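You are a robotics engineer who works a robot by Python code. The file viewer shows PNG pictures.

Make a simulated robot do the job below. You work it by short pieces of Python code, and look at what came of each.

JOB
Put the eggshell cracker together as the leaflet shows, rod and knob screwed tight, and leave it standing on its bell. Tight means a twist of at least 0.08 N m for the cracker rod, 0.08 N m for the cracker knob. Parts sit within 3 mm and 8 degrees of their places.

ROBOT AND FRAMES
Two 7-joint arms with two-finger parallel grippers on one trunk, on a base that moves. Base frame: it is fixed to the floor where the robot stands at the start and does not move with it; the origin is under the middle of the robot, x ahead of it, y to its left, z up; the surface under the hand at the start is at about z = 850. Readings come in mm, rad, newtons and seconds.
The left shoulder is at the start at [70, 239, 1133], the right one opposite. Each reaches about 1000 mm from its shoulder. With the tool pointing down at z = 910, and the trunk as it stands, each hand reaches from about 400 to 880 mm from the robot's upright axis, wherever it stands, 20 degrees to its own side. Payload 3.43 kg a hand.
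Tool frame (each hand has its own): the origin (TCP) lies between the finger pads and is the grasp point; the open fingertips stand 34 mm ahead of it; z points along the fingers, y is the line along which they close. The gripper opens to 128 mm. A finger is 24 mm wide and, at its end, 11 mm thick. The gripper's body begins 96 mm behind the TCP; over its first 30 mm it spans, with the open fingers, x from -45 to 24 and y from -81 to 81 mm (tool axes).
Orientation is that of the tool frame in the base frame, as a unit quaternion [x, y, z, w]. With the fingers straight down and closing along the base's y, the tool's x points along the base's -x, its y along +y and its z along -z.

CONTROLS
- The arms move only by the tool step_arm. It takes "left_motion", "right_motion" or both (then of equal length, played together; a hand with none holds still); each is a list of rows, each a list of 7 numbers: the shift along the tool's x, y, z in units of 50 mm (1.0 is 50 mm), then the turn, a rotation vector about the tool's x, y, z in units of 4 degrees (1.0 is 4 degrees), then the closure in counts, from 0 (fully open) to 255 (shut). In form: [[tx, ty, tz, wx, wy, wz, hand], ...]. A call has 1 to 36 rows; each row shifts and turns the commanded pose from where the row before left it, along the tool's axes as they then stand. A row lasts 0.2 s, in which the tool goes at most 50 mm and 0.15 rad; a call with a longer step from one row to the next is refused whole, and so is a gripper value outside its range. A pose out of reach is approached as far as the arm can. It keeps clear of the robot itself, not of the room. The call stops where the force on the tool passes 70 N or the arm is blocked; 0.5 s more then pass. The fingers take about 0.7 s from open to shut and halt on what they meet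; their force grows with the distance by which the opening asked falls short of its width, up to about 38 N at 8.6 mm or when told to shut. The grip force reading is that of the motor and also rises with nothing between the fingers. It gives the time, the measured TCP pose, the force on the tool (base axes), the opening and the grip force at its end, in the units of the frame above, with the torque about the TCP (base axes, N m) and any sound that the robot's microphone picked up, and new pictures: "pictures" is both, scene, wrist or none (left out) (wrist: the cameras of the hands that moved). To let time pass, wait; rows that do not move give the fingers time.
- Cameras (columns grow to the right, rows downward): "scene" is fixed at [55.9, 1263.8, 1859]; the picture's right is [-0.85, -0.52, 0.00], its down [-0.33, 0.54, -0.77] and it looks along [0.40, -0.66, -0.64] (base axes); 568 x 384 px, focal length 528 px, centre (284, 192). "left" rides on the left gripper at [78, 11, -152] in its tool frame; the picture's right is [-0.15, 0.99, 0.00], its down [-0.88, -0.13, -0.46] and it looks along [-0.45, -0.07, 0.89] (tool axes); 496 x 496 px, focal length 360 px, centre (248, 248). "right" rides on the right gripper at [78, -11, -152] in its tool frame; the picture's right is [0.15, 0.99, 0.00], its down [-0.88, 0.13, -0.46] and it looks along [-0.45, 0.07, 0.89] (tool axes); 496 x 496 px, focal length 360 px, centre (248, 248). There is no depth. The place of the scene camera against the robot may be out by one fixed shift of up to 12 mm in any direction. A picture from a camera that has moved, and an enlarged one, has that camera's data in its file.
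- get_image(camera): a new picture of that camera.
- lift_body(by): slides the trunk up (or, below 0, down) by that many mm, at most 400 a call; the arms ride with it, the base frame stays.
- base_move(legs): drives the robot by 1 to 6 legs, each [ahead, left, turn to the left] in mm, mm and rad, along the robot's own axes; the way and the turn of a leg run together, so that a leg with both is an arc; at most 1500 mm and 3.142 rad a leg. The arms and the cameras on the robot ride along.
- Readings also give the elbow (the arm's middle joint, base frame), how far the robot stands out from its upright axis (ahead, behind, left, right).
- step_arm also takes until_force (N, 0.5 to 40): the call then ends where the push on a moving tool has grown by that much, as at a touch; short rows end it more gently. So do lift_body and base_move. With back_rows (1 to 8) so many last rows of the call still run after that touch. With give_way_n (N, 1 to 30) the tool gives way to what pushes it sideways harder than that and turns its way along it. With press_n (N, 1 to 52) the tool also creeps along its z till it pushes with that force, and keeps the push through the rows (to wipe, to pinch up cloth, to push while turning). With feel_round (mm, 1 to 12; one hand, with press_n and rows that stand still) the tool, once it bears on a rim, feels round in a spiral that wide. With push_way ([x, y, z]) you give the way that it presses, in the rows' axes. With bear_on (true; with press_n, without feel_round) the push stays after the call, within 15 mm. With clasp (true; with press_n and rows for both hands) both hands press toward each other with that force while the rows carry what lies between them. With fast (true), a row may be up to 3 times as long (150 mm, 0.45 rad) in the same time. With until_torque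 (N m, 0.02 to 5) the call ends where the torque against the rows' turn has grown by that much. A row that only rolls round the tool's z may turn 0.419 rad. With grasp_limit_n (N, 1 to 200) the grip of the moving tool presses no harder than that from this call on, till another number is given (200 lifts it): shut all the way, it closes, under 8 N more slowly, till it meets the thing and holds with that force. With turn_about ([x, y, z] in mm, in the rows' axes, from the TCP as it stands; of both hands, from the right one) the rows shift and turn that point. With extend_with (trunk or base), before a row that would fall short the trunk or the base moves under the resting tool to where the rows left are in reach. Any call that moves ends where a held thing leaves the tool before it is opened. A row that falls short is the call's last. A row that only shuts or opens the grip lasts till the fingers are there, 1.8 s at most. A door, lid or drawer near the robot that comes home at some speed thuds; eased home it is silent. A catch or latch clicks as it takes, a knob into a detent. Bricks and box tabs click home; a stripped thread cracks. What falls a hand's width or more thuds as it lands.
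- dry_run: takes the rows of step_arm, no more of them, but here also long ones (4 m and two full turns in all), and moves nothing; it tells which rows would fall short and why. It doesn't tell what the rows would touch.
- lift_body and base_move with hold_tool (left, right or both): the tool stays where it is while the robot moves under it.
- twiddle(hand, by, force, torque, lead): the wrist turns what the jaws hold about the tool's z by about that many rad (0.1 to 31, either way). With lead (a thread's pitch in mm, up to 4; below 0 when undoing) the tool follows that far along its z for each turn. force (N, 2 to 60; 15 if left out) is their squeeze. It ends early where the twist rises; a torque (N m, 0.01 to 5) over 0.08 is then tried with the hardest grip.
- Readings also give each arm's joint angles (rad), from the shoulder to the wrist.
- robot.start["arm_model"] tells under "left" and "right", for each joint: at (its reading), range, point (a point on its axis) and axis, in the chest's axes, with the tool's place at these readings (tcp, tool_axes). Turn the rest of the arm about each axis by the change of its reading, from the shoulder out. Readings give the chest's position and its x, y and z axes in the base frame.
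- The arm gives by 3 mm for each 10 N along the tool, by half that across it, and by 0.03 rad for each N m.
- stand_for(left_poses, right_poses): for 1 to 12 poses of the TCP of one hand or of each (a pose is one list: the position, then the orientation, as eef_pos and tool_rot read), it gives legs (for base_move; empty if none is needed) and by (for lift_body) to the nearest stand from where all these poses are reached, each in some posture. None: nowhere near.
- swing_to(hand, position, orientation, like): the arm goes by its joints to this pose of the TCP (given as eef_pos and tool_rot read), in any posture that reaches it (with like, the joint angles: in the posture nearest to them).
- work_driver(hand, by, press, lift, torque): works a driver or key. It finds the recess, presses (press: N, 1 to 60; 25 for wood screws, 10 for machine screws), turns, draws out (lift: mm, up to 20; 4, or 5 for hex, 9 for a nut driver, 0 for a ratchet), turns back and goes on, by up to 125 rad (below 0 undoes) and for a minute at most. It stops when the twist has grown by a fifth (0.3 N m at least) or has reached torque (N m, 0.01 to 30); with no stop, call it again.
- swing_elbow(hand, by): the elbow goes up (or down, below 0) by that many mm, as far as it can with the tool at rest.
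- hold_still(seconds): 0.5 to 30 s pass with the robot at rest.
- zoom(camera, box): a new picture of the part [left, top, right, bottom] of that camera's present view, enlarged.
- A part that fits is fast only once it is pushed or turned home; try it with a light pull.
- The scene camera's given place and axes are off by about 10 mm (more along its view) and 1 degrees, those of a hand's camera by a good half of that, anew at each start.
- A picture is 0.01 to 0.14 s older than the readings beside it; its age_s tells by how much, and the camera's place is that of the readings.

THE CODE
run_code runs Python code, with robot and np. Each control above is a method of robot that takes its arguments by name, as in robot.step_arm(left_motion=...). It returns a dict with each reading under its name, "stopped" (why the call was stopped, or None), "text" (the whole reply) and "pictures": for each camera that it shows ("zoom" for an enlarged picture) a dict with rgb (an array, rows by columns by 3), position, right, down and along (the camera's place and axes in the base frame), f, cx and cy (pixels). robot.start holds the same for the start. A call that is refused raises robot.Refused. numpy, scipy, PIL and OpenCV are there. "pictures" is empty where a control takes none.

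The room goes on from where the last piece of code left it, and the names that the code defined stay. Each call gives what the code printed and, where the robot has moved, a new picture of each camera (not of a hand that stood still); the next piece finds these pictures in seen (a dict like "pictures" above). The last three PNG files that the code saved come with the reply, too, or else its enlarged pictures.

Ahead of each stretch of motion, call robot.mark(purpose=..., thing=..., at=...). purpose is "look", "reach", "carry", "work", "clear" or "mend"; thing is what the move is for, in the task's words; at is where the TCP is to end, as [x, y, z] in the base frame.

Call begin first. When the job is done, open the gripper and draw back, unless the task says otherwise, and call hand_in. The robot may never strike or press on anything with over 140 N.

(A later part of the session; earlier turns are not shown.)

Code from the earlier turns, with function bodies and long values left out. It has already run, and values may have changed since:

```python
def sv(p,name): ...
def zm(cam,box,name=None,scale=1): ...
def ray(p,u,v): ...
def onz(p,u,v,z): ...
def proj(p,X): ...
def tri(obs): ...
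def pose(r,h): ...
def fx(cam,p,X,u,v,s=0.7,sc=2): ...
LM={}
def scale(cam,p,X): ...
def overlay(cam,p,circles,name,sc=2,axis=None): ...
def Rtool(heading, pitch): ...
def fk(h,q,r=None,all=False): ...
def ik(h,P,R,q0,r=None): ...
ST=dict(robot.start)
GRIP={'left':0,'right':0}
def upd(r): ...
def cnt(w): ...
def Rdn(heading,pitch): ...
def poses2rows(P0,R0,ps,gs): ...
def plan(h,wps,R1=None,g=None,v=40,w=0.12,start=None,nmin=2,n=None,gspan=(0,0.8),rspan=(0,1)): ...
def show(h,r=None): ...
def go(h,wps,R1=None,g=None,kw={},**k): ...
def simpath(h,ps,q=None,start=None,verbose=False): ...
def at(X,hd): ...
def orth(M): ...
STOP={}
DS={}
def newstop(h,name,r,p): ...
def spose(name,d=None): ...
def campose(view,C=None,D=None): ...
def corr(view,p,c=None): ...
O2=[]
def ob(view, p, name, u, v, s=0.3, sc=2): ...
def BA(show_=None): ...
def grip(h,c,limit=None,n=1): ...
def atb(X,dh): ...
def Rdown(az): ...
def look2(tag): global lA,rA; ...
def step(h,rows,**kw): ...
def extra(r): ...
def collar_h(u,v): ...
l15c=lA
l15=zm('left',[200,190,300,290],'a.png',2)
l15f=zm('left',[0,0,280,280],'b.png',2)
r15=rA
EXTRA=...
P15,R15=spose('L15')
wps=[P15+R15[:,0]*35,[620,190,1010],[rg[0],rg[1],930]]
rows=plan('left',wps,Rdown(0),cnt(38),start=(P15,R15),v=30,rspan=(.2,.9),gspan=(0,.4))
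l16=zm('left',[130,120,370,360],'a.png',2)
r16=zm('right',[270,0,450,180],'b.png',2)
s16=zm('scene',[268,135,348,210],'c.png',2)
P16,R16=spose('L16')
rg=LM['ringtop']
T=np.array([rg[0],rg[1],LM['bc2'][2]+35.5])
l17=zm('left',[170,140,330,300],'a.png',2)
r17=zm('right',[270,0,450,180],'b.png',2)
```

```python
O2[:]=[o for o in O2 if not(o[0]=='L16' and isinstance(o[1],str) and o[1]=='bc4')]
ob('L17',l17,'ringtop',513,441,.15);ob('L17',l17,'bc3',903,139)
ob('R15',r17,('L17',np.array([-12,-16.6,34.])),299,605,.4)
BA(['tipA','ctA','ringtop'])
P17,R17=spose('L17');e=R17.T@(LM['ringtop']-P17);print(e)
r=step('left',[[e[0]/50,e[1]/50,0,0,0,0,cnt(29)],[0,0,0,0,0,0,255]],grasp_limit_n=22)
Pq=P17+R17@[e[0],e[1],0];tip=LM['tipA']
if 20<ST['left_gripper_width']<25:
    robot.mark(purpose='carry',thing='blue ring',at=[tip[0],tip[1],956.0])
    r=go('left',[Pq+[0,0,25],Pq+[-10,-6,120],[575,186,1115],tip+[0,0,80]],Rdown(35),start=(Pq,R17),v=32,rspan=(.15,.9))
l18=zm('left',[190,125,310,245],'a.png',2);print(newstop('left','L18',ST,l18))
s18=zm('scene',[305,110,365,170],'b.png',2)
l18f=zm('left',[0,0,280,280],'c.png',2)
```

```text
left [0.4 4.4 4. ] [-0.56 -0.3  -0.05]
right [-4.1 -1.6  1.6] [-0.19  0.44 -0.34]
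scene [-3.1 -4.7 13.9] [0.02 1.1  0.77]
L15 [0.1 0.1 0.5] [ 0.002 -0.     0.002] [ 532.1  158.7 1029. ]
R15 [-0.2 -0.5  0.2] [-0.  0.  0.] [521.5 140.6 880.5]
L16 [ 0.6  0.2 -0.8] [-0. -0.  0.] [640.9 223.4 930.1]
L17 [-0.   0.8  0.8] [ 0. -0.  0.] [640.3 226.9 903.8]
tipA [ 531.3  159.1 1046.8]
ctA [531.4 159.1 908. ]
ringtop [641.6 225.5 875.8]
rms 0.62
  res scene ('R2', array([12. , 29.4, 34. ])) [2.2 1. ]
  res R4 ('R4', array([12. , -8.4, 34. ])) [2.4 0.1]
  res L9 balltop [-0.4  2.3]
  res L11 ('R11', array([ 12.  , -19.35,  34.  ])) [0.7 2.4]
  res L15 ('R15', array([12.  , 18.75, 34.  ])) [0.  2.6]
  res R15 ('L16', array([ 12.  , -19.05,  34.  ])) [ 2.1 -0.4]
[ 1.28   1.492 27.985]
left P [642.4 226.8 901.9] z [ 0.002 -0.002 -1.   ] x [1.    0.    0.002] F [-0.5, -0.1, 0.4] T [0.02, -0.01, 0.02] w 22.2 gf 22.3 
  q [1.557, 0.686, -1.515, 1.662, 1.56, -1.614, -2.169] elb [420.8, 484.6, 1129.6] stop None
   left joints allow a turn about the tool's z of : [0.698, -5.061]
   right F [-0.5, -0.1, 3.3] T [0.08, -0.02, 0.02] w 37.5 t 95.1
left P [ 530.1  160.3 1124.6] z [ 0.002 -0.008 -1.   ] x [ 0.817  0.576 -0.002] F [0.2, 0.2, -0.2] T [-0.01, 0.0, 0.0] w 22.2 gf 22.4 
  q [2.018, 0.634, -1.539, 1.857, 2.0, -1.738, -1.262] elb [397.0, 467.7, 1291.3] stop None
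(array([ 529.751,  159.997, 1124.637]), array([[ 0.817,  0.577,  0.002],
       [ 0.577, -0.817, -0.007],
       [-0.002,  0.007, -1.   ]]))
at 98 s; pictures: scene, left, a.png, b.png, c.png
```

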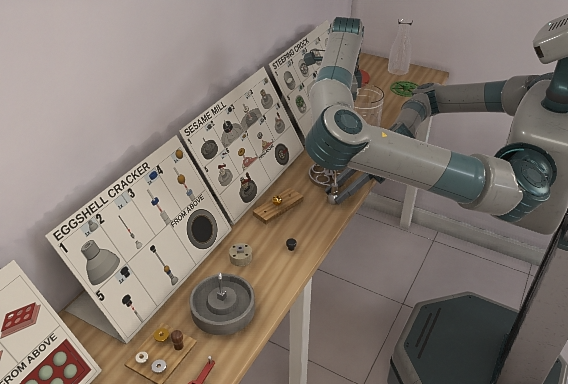

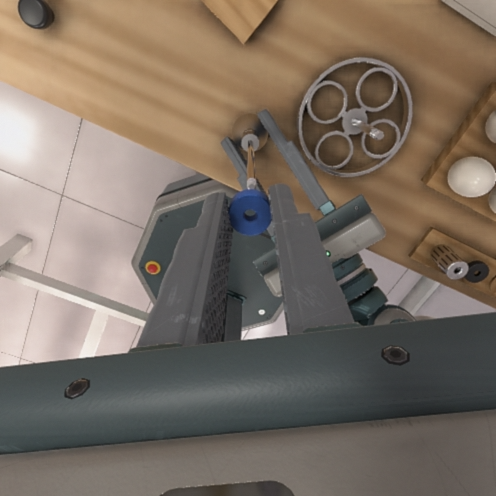

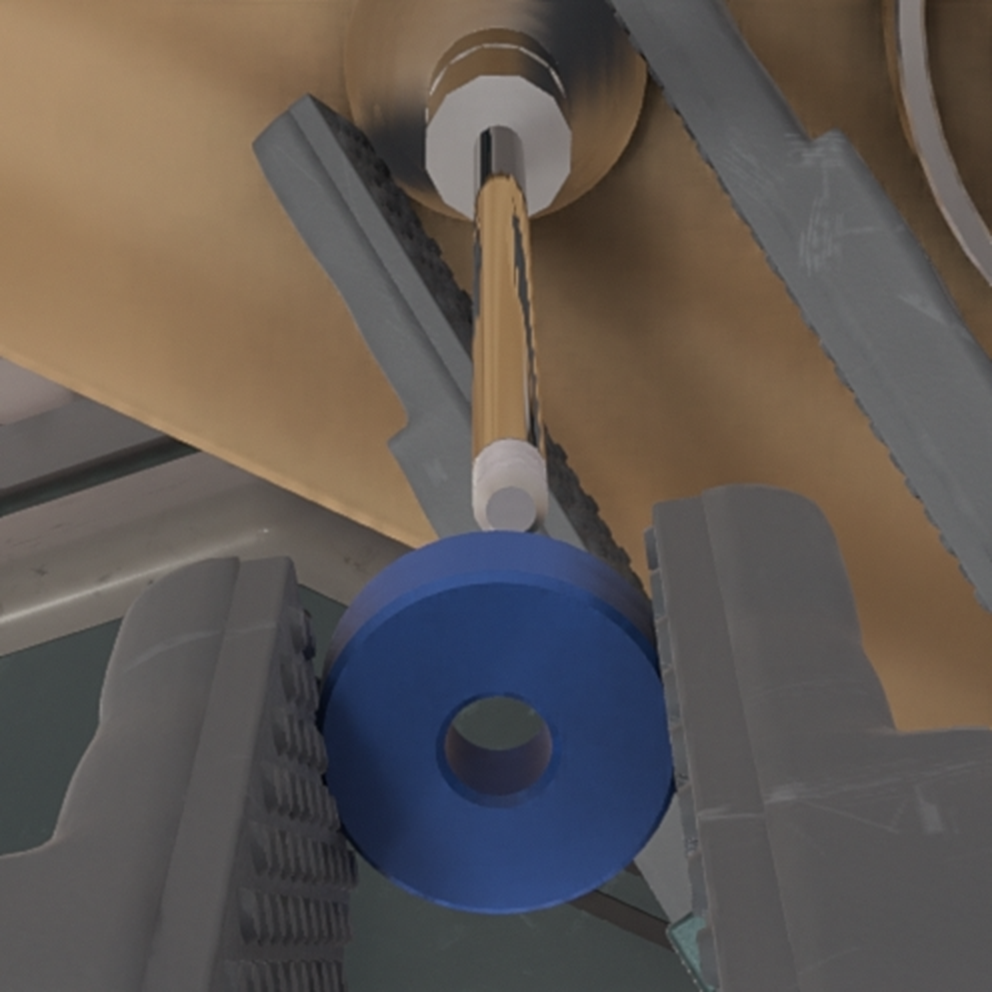

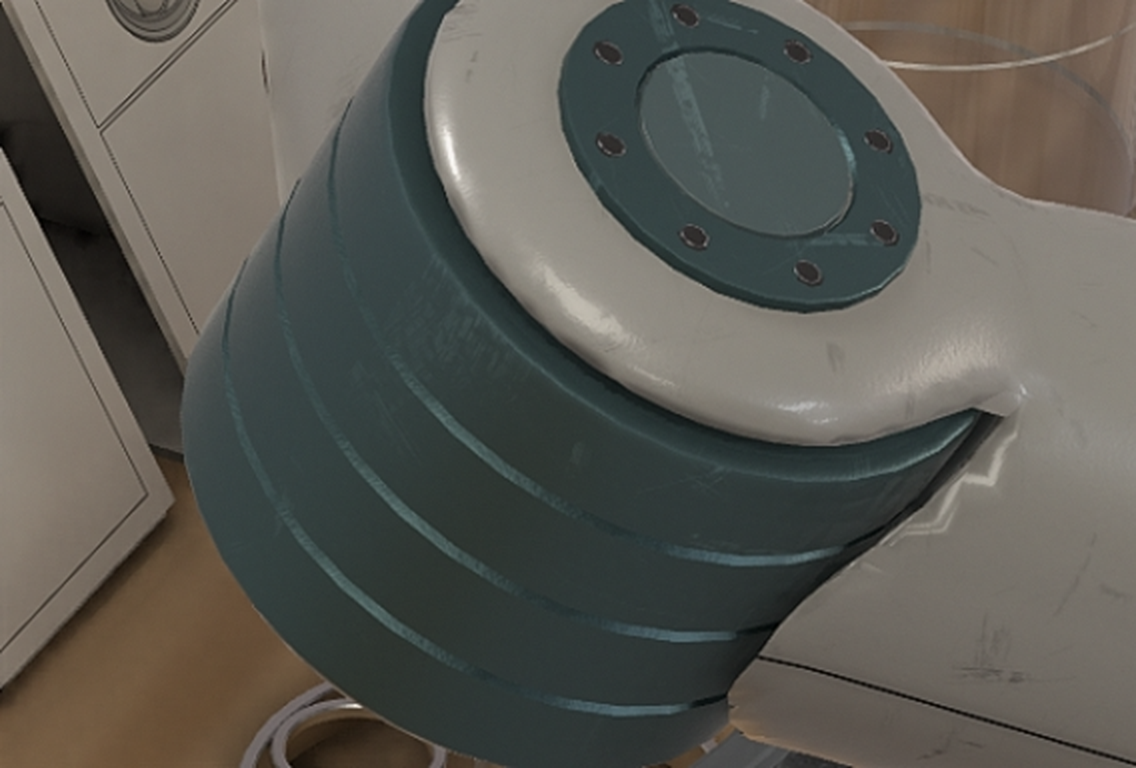

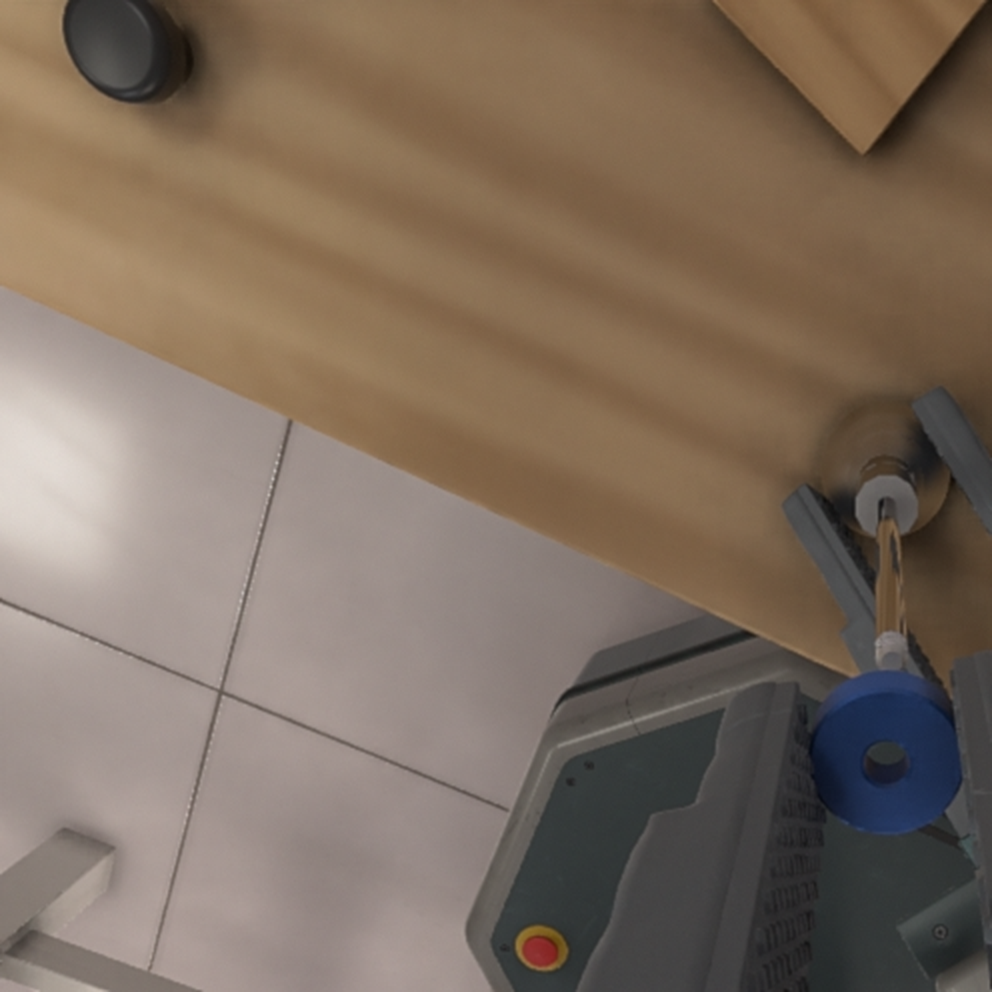

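```python
ob('L18',l18,'tipA',510,509,.15);ob('L18',l18,'ctA',498,150,.15)
ob('L18',l18f,'bc2',862,155);ob('L18',l18f,'knobtop',111,42,.5)
ob('L18',seen['left'],'cyl',458.5,270,.7,1)
BA(['tipA','ctA'])
P18,R18=spose('L18');print(R18[:,2],R18.T@(LM['tipA']-P18),R18.T@(LM['ctA']-P18))
def intool(p,u,v,z,h='left'):
    o,d=ray(corr(h,p),u/2,v/2);return o+d*(z-o[2])/d[2]
for z in (25,26,27,28):
    c=intool(l18,499,749,z);print(z,c,np.linalg.norm(intool(l18,500,571,z+.6)-intool(l18,497,915,z+.6)))
def overlay_t(p,circles,name): overlay('left',p,circles,name)
c=intool(l18,499,749,26.5)
overlay_t(l18,[(c+[0,0,.6],12),(c+[0,0,8.4],12),(c,4.2),(c+[0,0,8.4],3.6)],'a.png')
```

```text
left [0.5 4.6 4.1] [-0.49 -0.33 -0.05]
right [-4.  -1.6  1.6] [-0.19  0.42 -0.34]
scene [-3.  -5.4 13.6] [-0.    1.11  0.74]
R15 [-0.3 -0.6  0.2] [-0.  0.  0.] [521.4 140.5 880.6]
L16 [ 0.4  0.2 -0.7] [-0.  0.  0.] [640.7 223.4 930.1]
L17 [-0.2  0.8  0.8] [ 0. -0.  0.] [640.1 226.8 903.8]
L18 [ 1.5  0.7 -0.3] [ 0.001 -0.001 -0.001] [ 531.2  160.7 1124.4]
tipA [ 531.1  158.9 1047. ]
ctA [531.2 159.  908.1]
rms 0.63
  res scene ('R2', array([12. , 29.4, 34. ])) [2.2 1. ]
  res R4 ('R4', array([12. , -8.4, 34. ])) [2.4 0.1]
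  res L9 balltop [-0.4  2.2]
  res L11 ('R11', array([ 12.  , -19.35,  34.  ])) [0.7 2.4]
  res L15 ('R15', array([12.  , 18.75, 34.  ])) [-0.1  2.5]
  res R15 ('L16', array([ 12.  , -19.05,  34.  ])) [ 2.1 -0.4]
[ 0.004 -0.006 -1.   ] [-1.058  0.798 77.412] [ -0.894  -0.172 216.322]
25 [ 0.188  0.075 25.   ] 23.65331971735593
26 [-0.221  0.015 26.   ] 23.787629077439007
27 [-0.63  -0.045 27.   ] 23.92193843752209
28 [-1.04  -0.105 28.   ] 24.056247797605163
at 98 s; pictures: a.png
```

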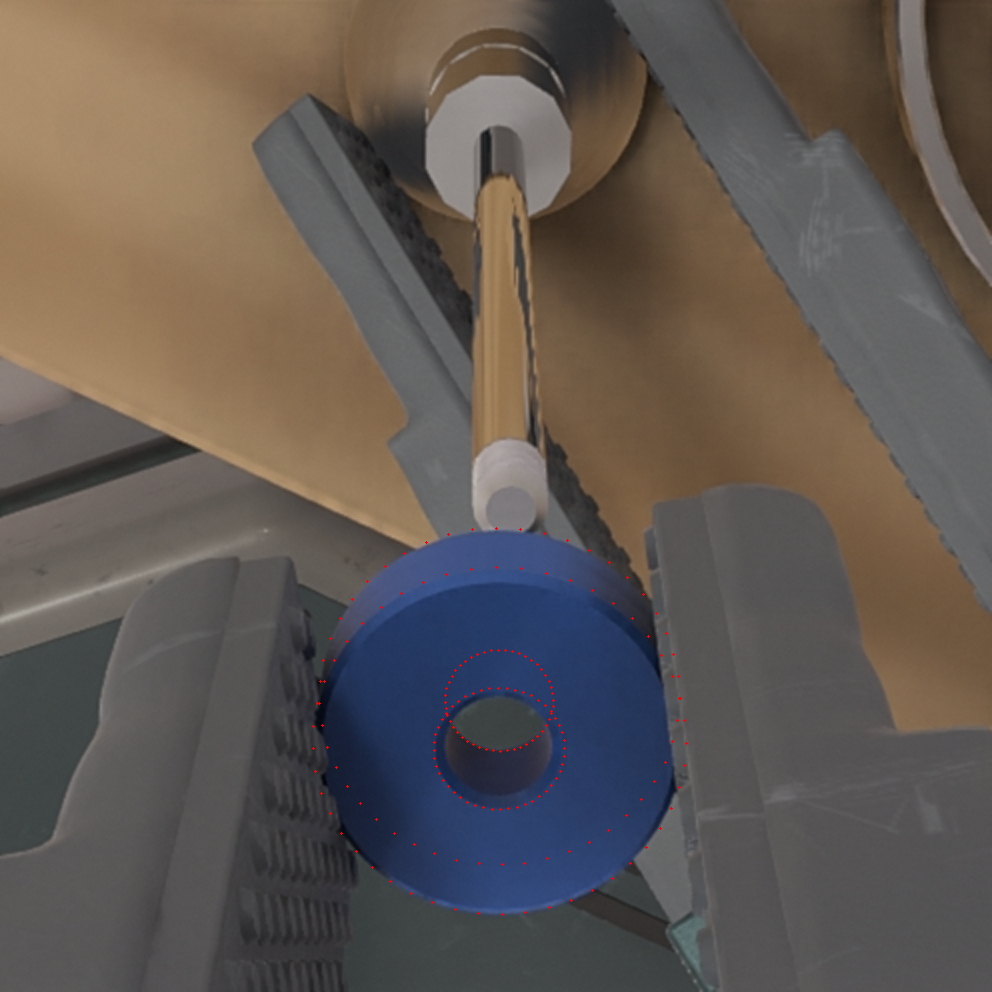

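```python
tip=LM['tipA'].copy();Rw=Rdown(35);off=-Rw@[-0.5,0,0]
r=go('left',[tip+off+[0,0,38.5]],Rw,start=(P18,R18),nmin=4)
l19=zm('left',[190,125,310,245],'a.png',2);print(newstop('left','L19',ST,l19))
l19f=zm('left',[0,0,280,280],'c.png',2)
```

```text
left P [ 529.9  159.8 1087.9] z [-0.002 -0.001 -1.   ] x [ 0.819  0.574 -0.002] F [0.3, 0.0, 0.5] T [0.01, 0.03, 0.0] w 22.2 gf 22.3 
  q [1.96, 0.642, -1.555, 1.906, 1.948, -1.7, -1.239] elb [404.7, 468.3, 1269.2] stop None
(array([ 530.18 ,  159.055, 1087.824]), array([[ 0.818,  0.575, -0.002],
       [ 0.575, -0.818, -0.   ],
       [-0.002, -0.001, -1.   ]]))
at 99 s; pictures: scene, left, a.png, c.png
```

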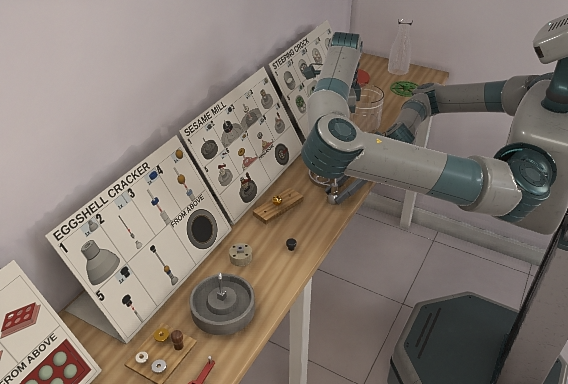

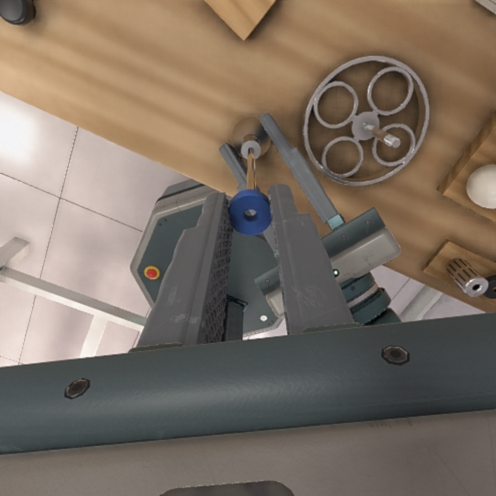

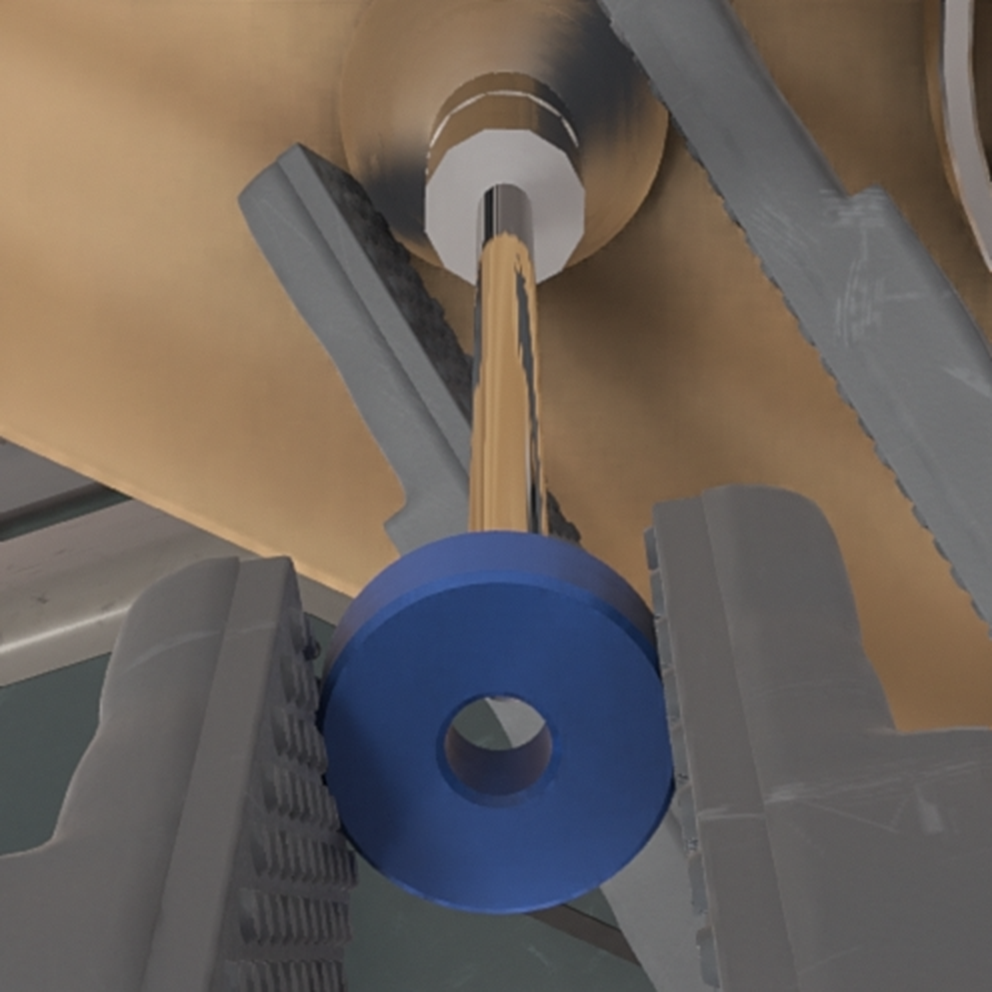

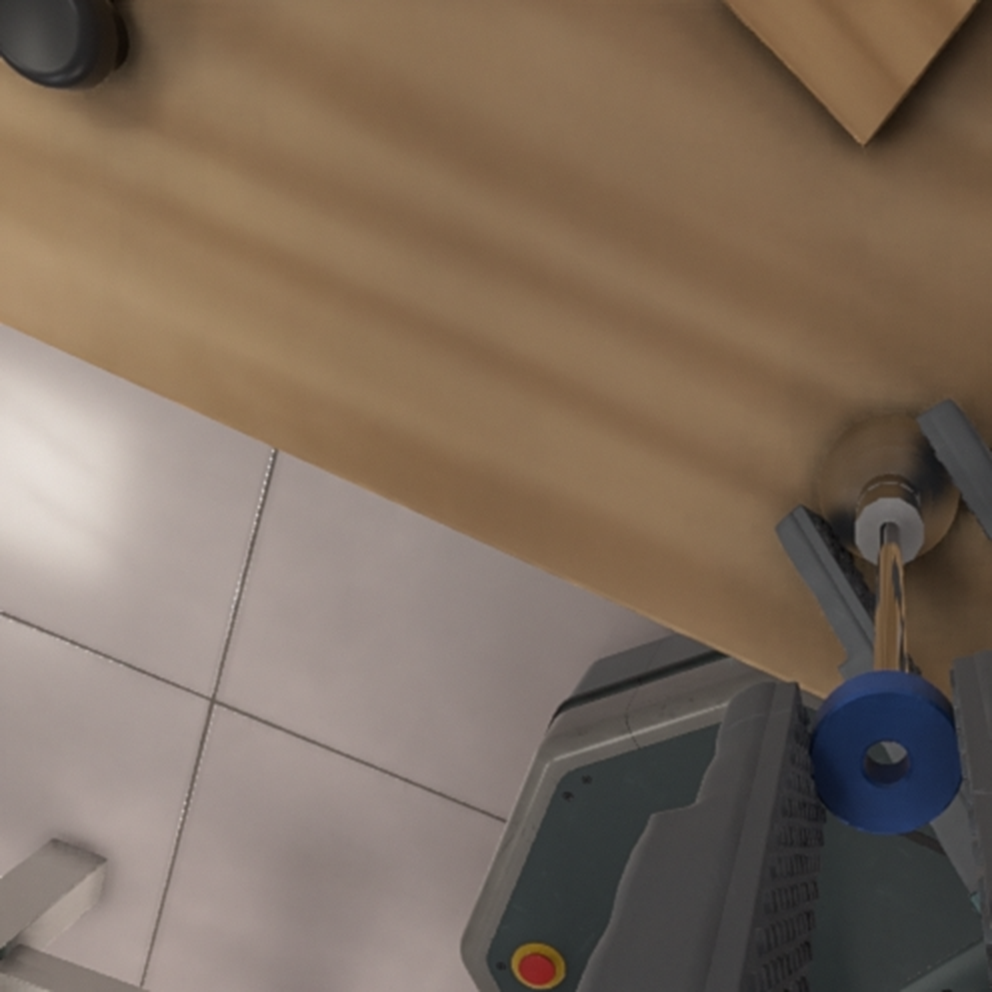

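```python
ob('L19',l19,'ctA',505,209,.15);ob('L19',l19f,'bc2',864,146);ob('L19',seen['left'],'cyl',476,286,.7,1)
BA(['tipA','ctA'])
P19,R19=spose('L19');e=R19.T@(LM['tipA']-P19);print(e,proj(corr('L19',l19),LM['tipA'])*2)
dx,dy=e[0]+0.5,(e[1]+0.7)/2
r=step('left',[[dx/50,dy/50,2/50,0,0,0,255]]+[[0,0,2.5/50,0,0,0,255]]*8,until_force=4)
l20=zm('left',[190,125,310,245],'a.png',2)
```

```text
left [0.4 4.8 4. ] [-0.46 -0.32 -0.04]
right [-4.  -1.6  1.7] [-0.18  0.41 -0.35]
scene [-2.8 -5.6 13.5] [-0.02  1.1   0.73]
L16 [ 0.3  0.1 -0.8] [-0.  0.  0.] [640.6 223.3 930.1]
L17 [-0.3  0.8  0.8] [ 0. -0.  0.] [640.  226.8 903.8]
L18 [ 1.3  0.6 -0.4] [ 0.001 -0.001 -0.001] [ 531.1  160.6 1124.2]
L19 [0.8 0.6 0.7] [-0.    -0.001 -0.001] [ 531.   159.6 1088.6]
tipA [ 531.   158.9 1047. ]
ctA [531.1 158.9 908.1]
rms 0.63
  res scene ('R2', array([12. , 29.4, 34. ])) [2.2 1. ]
  res R4 ('R4', array([12. , -8.4, 34. ])) [2.4 0.1]
  res L9 balltop [-0.4  2.2]
  res L11 ('R11', array([ 12.  , -19.35,  34.  ])) [0.7 2.4]
  res L15 ('R15', array([12.  , 18.75, 34.  ])) [-0.1  2.5]
  res R15 ('L16', array([ 12.  , -19.05,  34.  ])) [ 2.  -0.4]
[-0.365  0.612 41.533] [507.918 663.017]
left P [ 534.2  160.  1064.6] z [-0.003  0.003 -1.   ] x [ 0.817  0.576 -0.001] F [-1.4, 0.0, -0.3] T [0.02, 0.04, 0.01] w 22.2 gf 22.5 
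  q [1.936, 0.646, -1.581, 1.923, 1.916, -1.667, -1.236] elb [406.8, 470.7, 1259.9] stop None
   left joints allow a turn about the tool's z of : [1.745, -4.712]
   right F [1.1, 0.7, 4.2] T [0.12, -0.02, 0.02] w 37.5 t 101.5
at 101 s; pictures: scene, left, a.png
```

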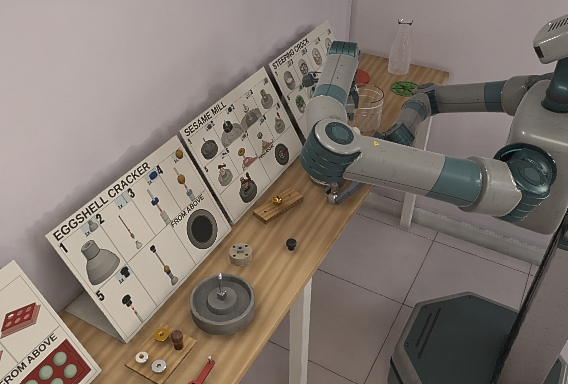

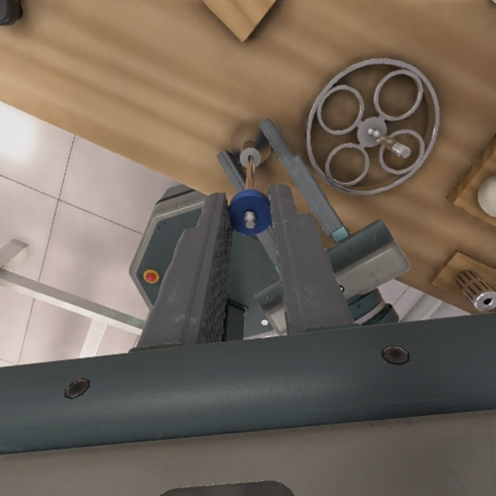

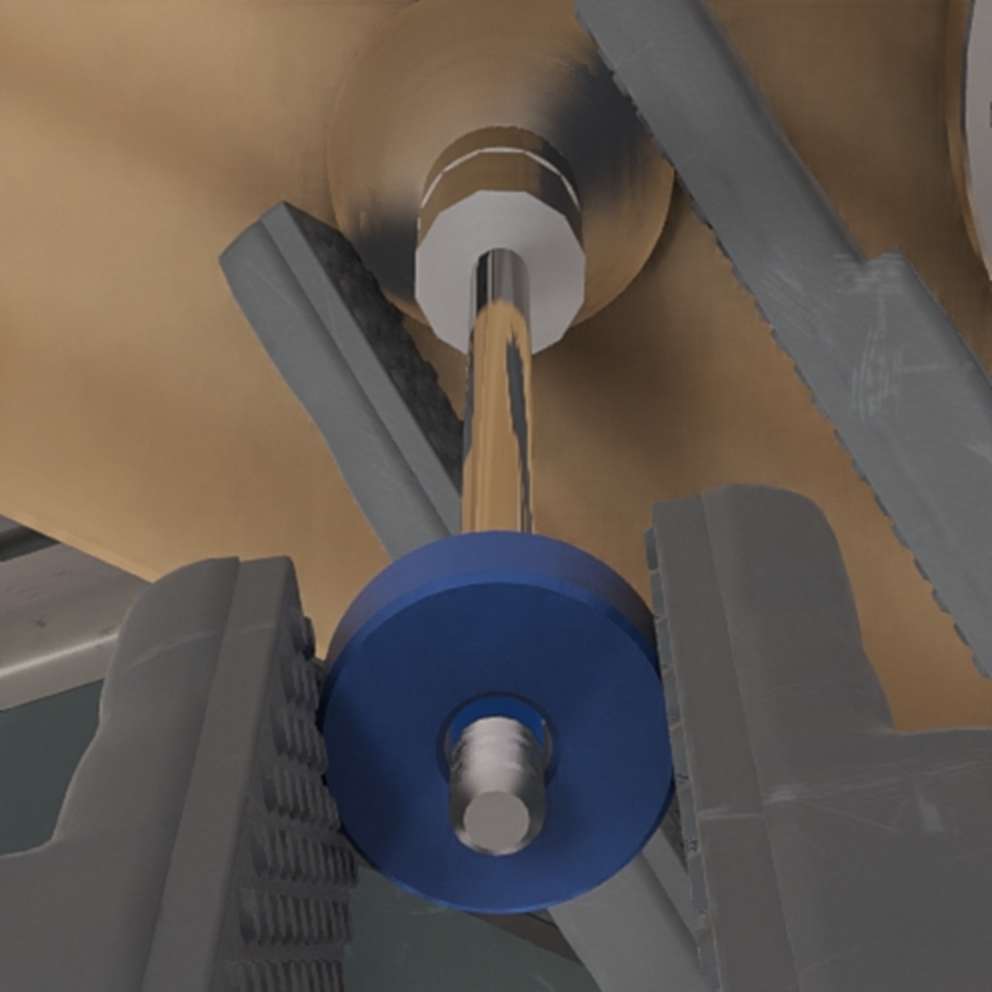

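```python
P20,R20=newstop('left','L20',ST,l20)
ob('L20',l20,'ctA',500,275,.15);ob('L20',seen['left'],'bc2',242,41.5,.7,1);ob('L20',seen['left'],'cyl',488,300.5,.7,1)
BA(['tipA','ctA']);P20,R20=spose('L20');print(R20[:,2],R20.T@(LM['tipA']-P20))
r=go('left',[tip*[1,1,0]+off+[0,0,1040],tip*[1,1,0]+off+[0,0,958]],Rw,start=(P20,R20),n=22,kw=dict(until_force=5));extra(r)
l21=zm('left',[170,150,330,350],'a.png',2)
r21=zm('right',[150,60,380,290],'b.png',2)
```

```text
left [0.4 4.7 4. ] [-0.47 -0.31 -0.04]
right [-4.  -1.6  1.7] [-0.18  0.41 -0.34]
scene [-2.9 -5.5 13.5] [-0.01  1.1   0.74]
L17 [-0.3  0.8  0.8] [ 0. -0.  0.] [640.1 226.8 903.8]
L18 [ 1.4  0.6 -0.4] [ 0.001 -0.001 -0.001] [ 531.2  160.6 1124.2]
L19 [0.9 0.6 0.7] [ 0.    -0.001 -0.001] [ 531.1  159.6 1088.5]
L20 [-0.4 -0.1  0.2] [-0.001  0.    -0.001] [ 533.   159.3 1064.6]
tipA [ 531.1  158.9 1047. ]
ctA [531.2 158.9 908. ]
rms 0.63
  res scene ('R2', array([12. , 29.4, 34. ])) [2.2 1. ]
  res R4 ('R4', array([12. , -8.4, 34. ])) [2.4 0.1]
  res L9 balltop [-0.4  2.2]
  res L11 ('R11', array([ 12.  , -19.35,  34.  ])) [0.7 2.4]
  res L15 ('R15', array([12.  , 18.75, 34.  ])) [-0.1  2.5]
  res R15 ('L16', array([ 12.  , -19.05,  34.  ])) [ 2.  -0.4]
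[-0.004  0.003 -1.   ] [-1.813 -0.686 17.645]
left P [531.2 157.9 957.2] z [ 0.009 -0.001 -1.   ] x [0.817 0.576 0.006] F [-0.8, 1.0, -0.6] T [0.06, -0.02, 0.01] w 22.2 gf 21.8 
  q [1.782, 0.667, -1.663, 2.026, 1.724, -1.531, -1.18] elb [419.7, 478.1, 1203.8] stop None
   left joints allow a turn about the tool's z of : [1.745, -4.189]
   right F [0.7, 0.8, 4.5] T [0.04, -0.08, 0.0] w 37.2 t 107.0
at 107 s; pictures: scene, left, a.png, b.png
```

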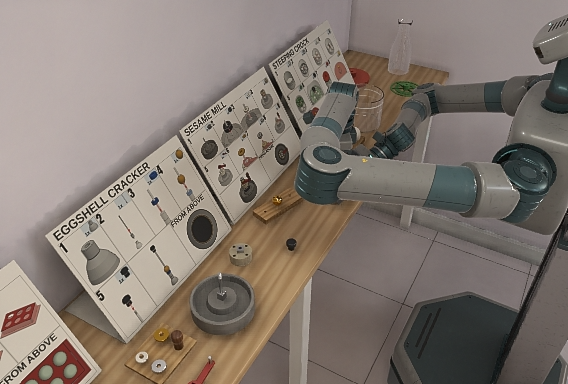

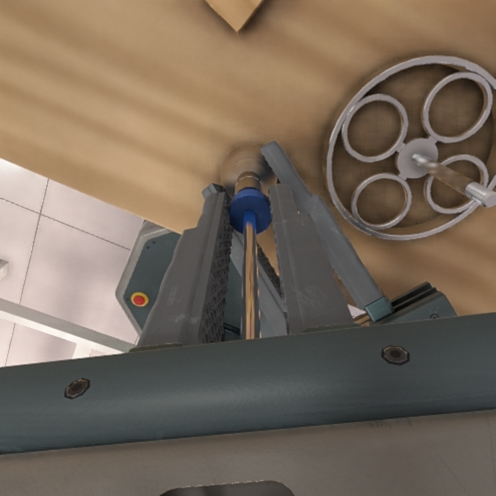

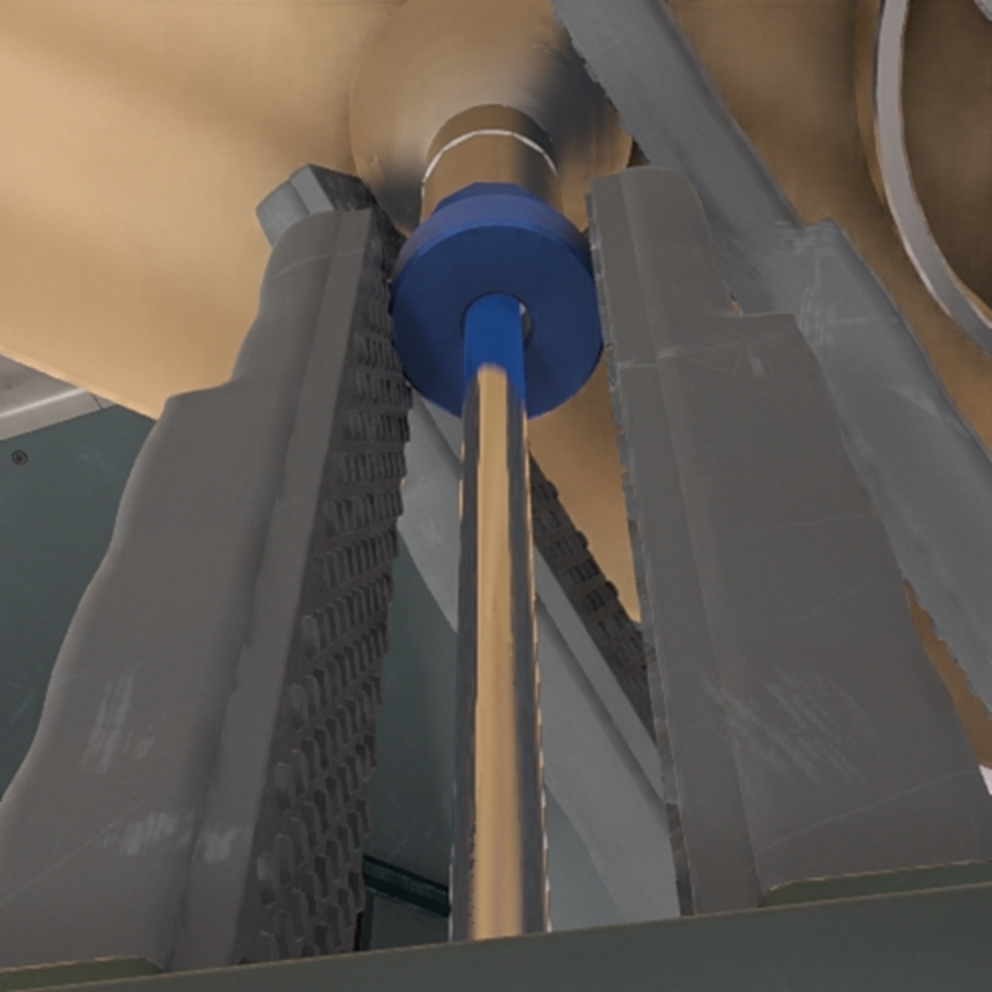

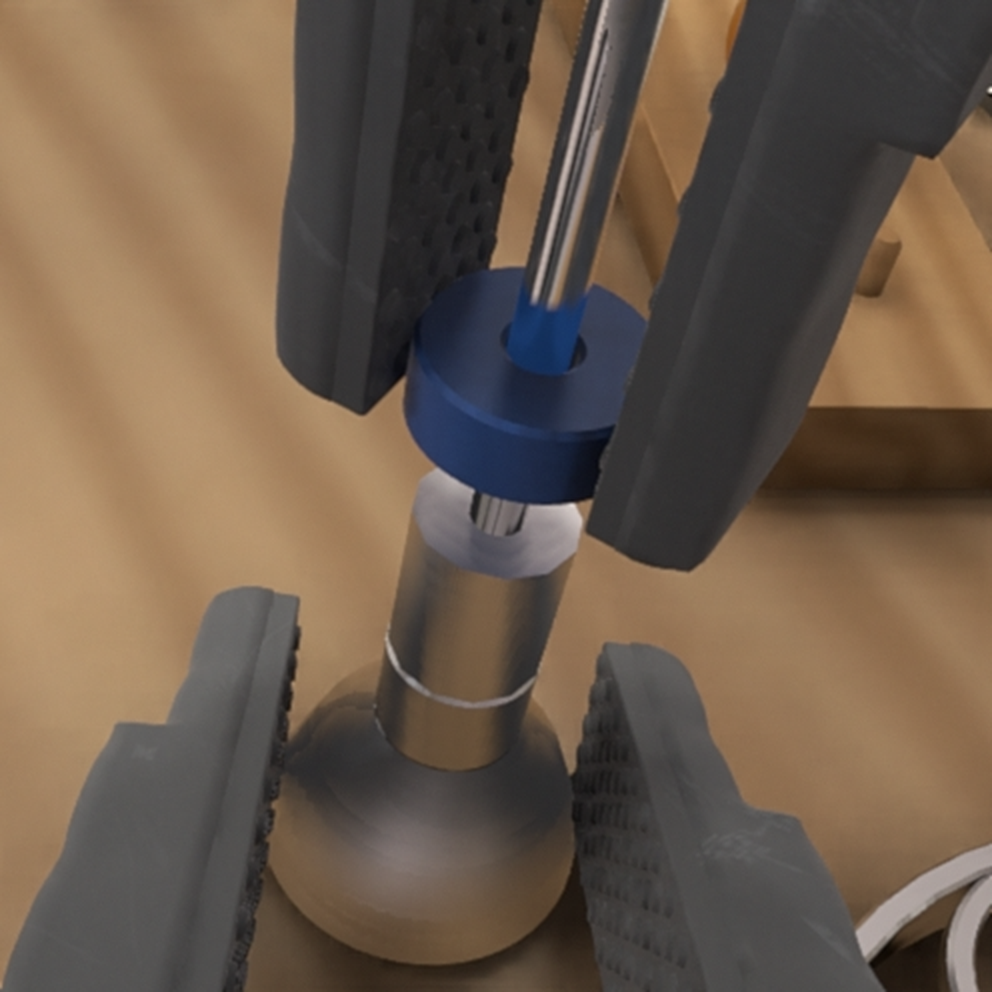

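```python
P21,R21=newstop('left','L21',ST,l21);STOP.pop('L21');DS.pop('L21')
bc=LM['ballc'].copy()
robot.mark(purpose='clear',thing='blue ring',at=(P21+[0,0,20]+R21[:,0]*60).tolist())
r=grip('left',cnt(42))
robot.mark(purpose='reach',thing='brass ball',at=[bc[0],bc[1],906.0])
r=go('left',[P21+[0,0,16]+R21[:,0]*5,P21+[0,0,22]+R21[:,0]*70,[bc[0]-8,bc[1]-8,965],[bc[0],bc[1],936]],Rw,start=(P21,R21),v=28)
l22=zm('left',[130,120,370,360],'a.png',2);print(newstop('left','L22',ST,l22)[0])
r22=zm('right',[170,0,450,280],'b.png',2);print(newstop('right','R22',ST,r22)[0])
l22f=zm('left',[0,0,496,496],'c.png',3)
```

```text
left P [531.3 157.8 957.3] z [ 0.007 -0.002 -1.   ] x [0.817 0.576 0.005] F [0.3, 0.5, -0.3] T [-0.02, 0.03, 0.03] w 42.1 gf 0.0 
  q [1.78, 0.667, -1.663, 2.025, 1.726, -1.531, -1.182] elb [419.0, 478.0, 1201.5] stop None
left P [654.3 274.2 933. ] z [-0.009  0.001 -1.   ] x [ 0.825  0.566 -0.006] F [0.0, -0.3, 0.4] T [-0.03, 0.02, 0.02] w 42.1 gf 0.2 
  q [1.723, 0.738, -1.696, 1.595, 1.686, -1.548, -1.693] elb [406.4, 501.5, 1180.2] stop None
[654.152 273.662 934.071]
[521.829 141.638 880.712]
at 110 s; pictures: scene, left, a.png, b.png, c.png
```

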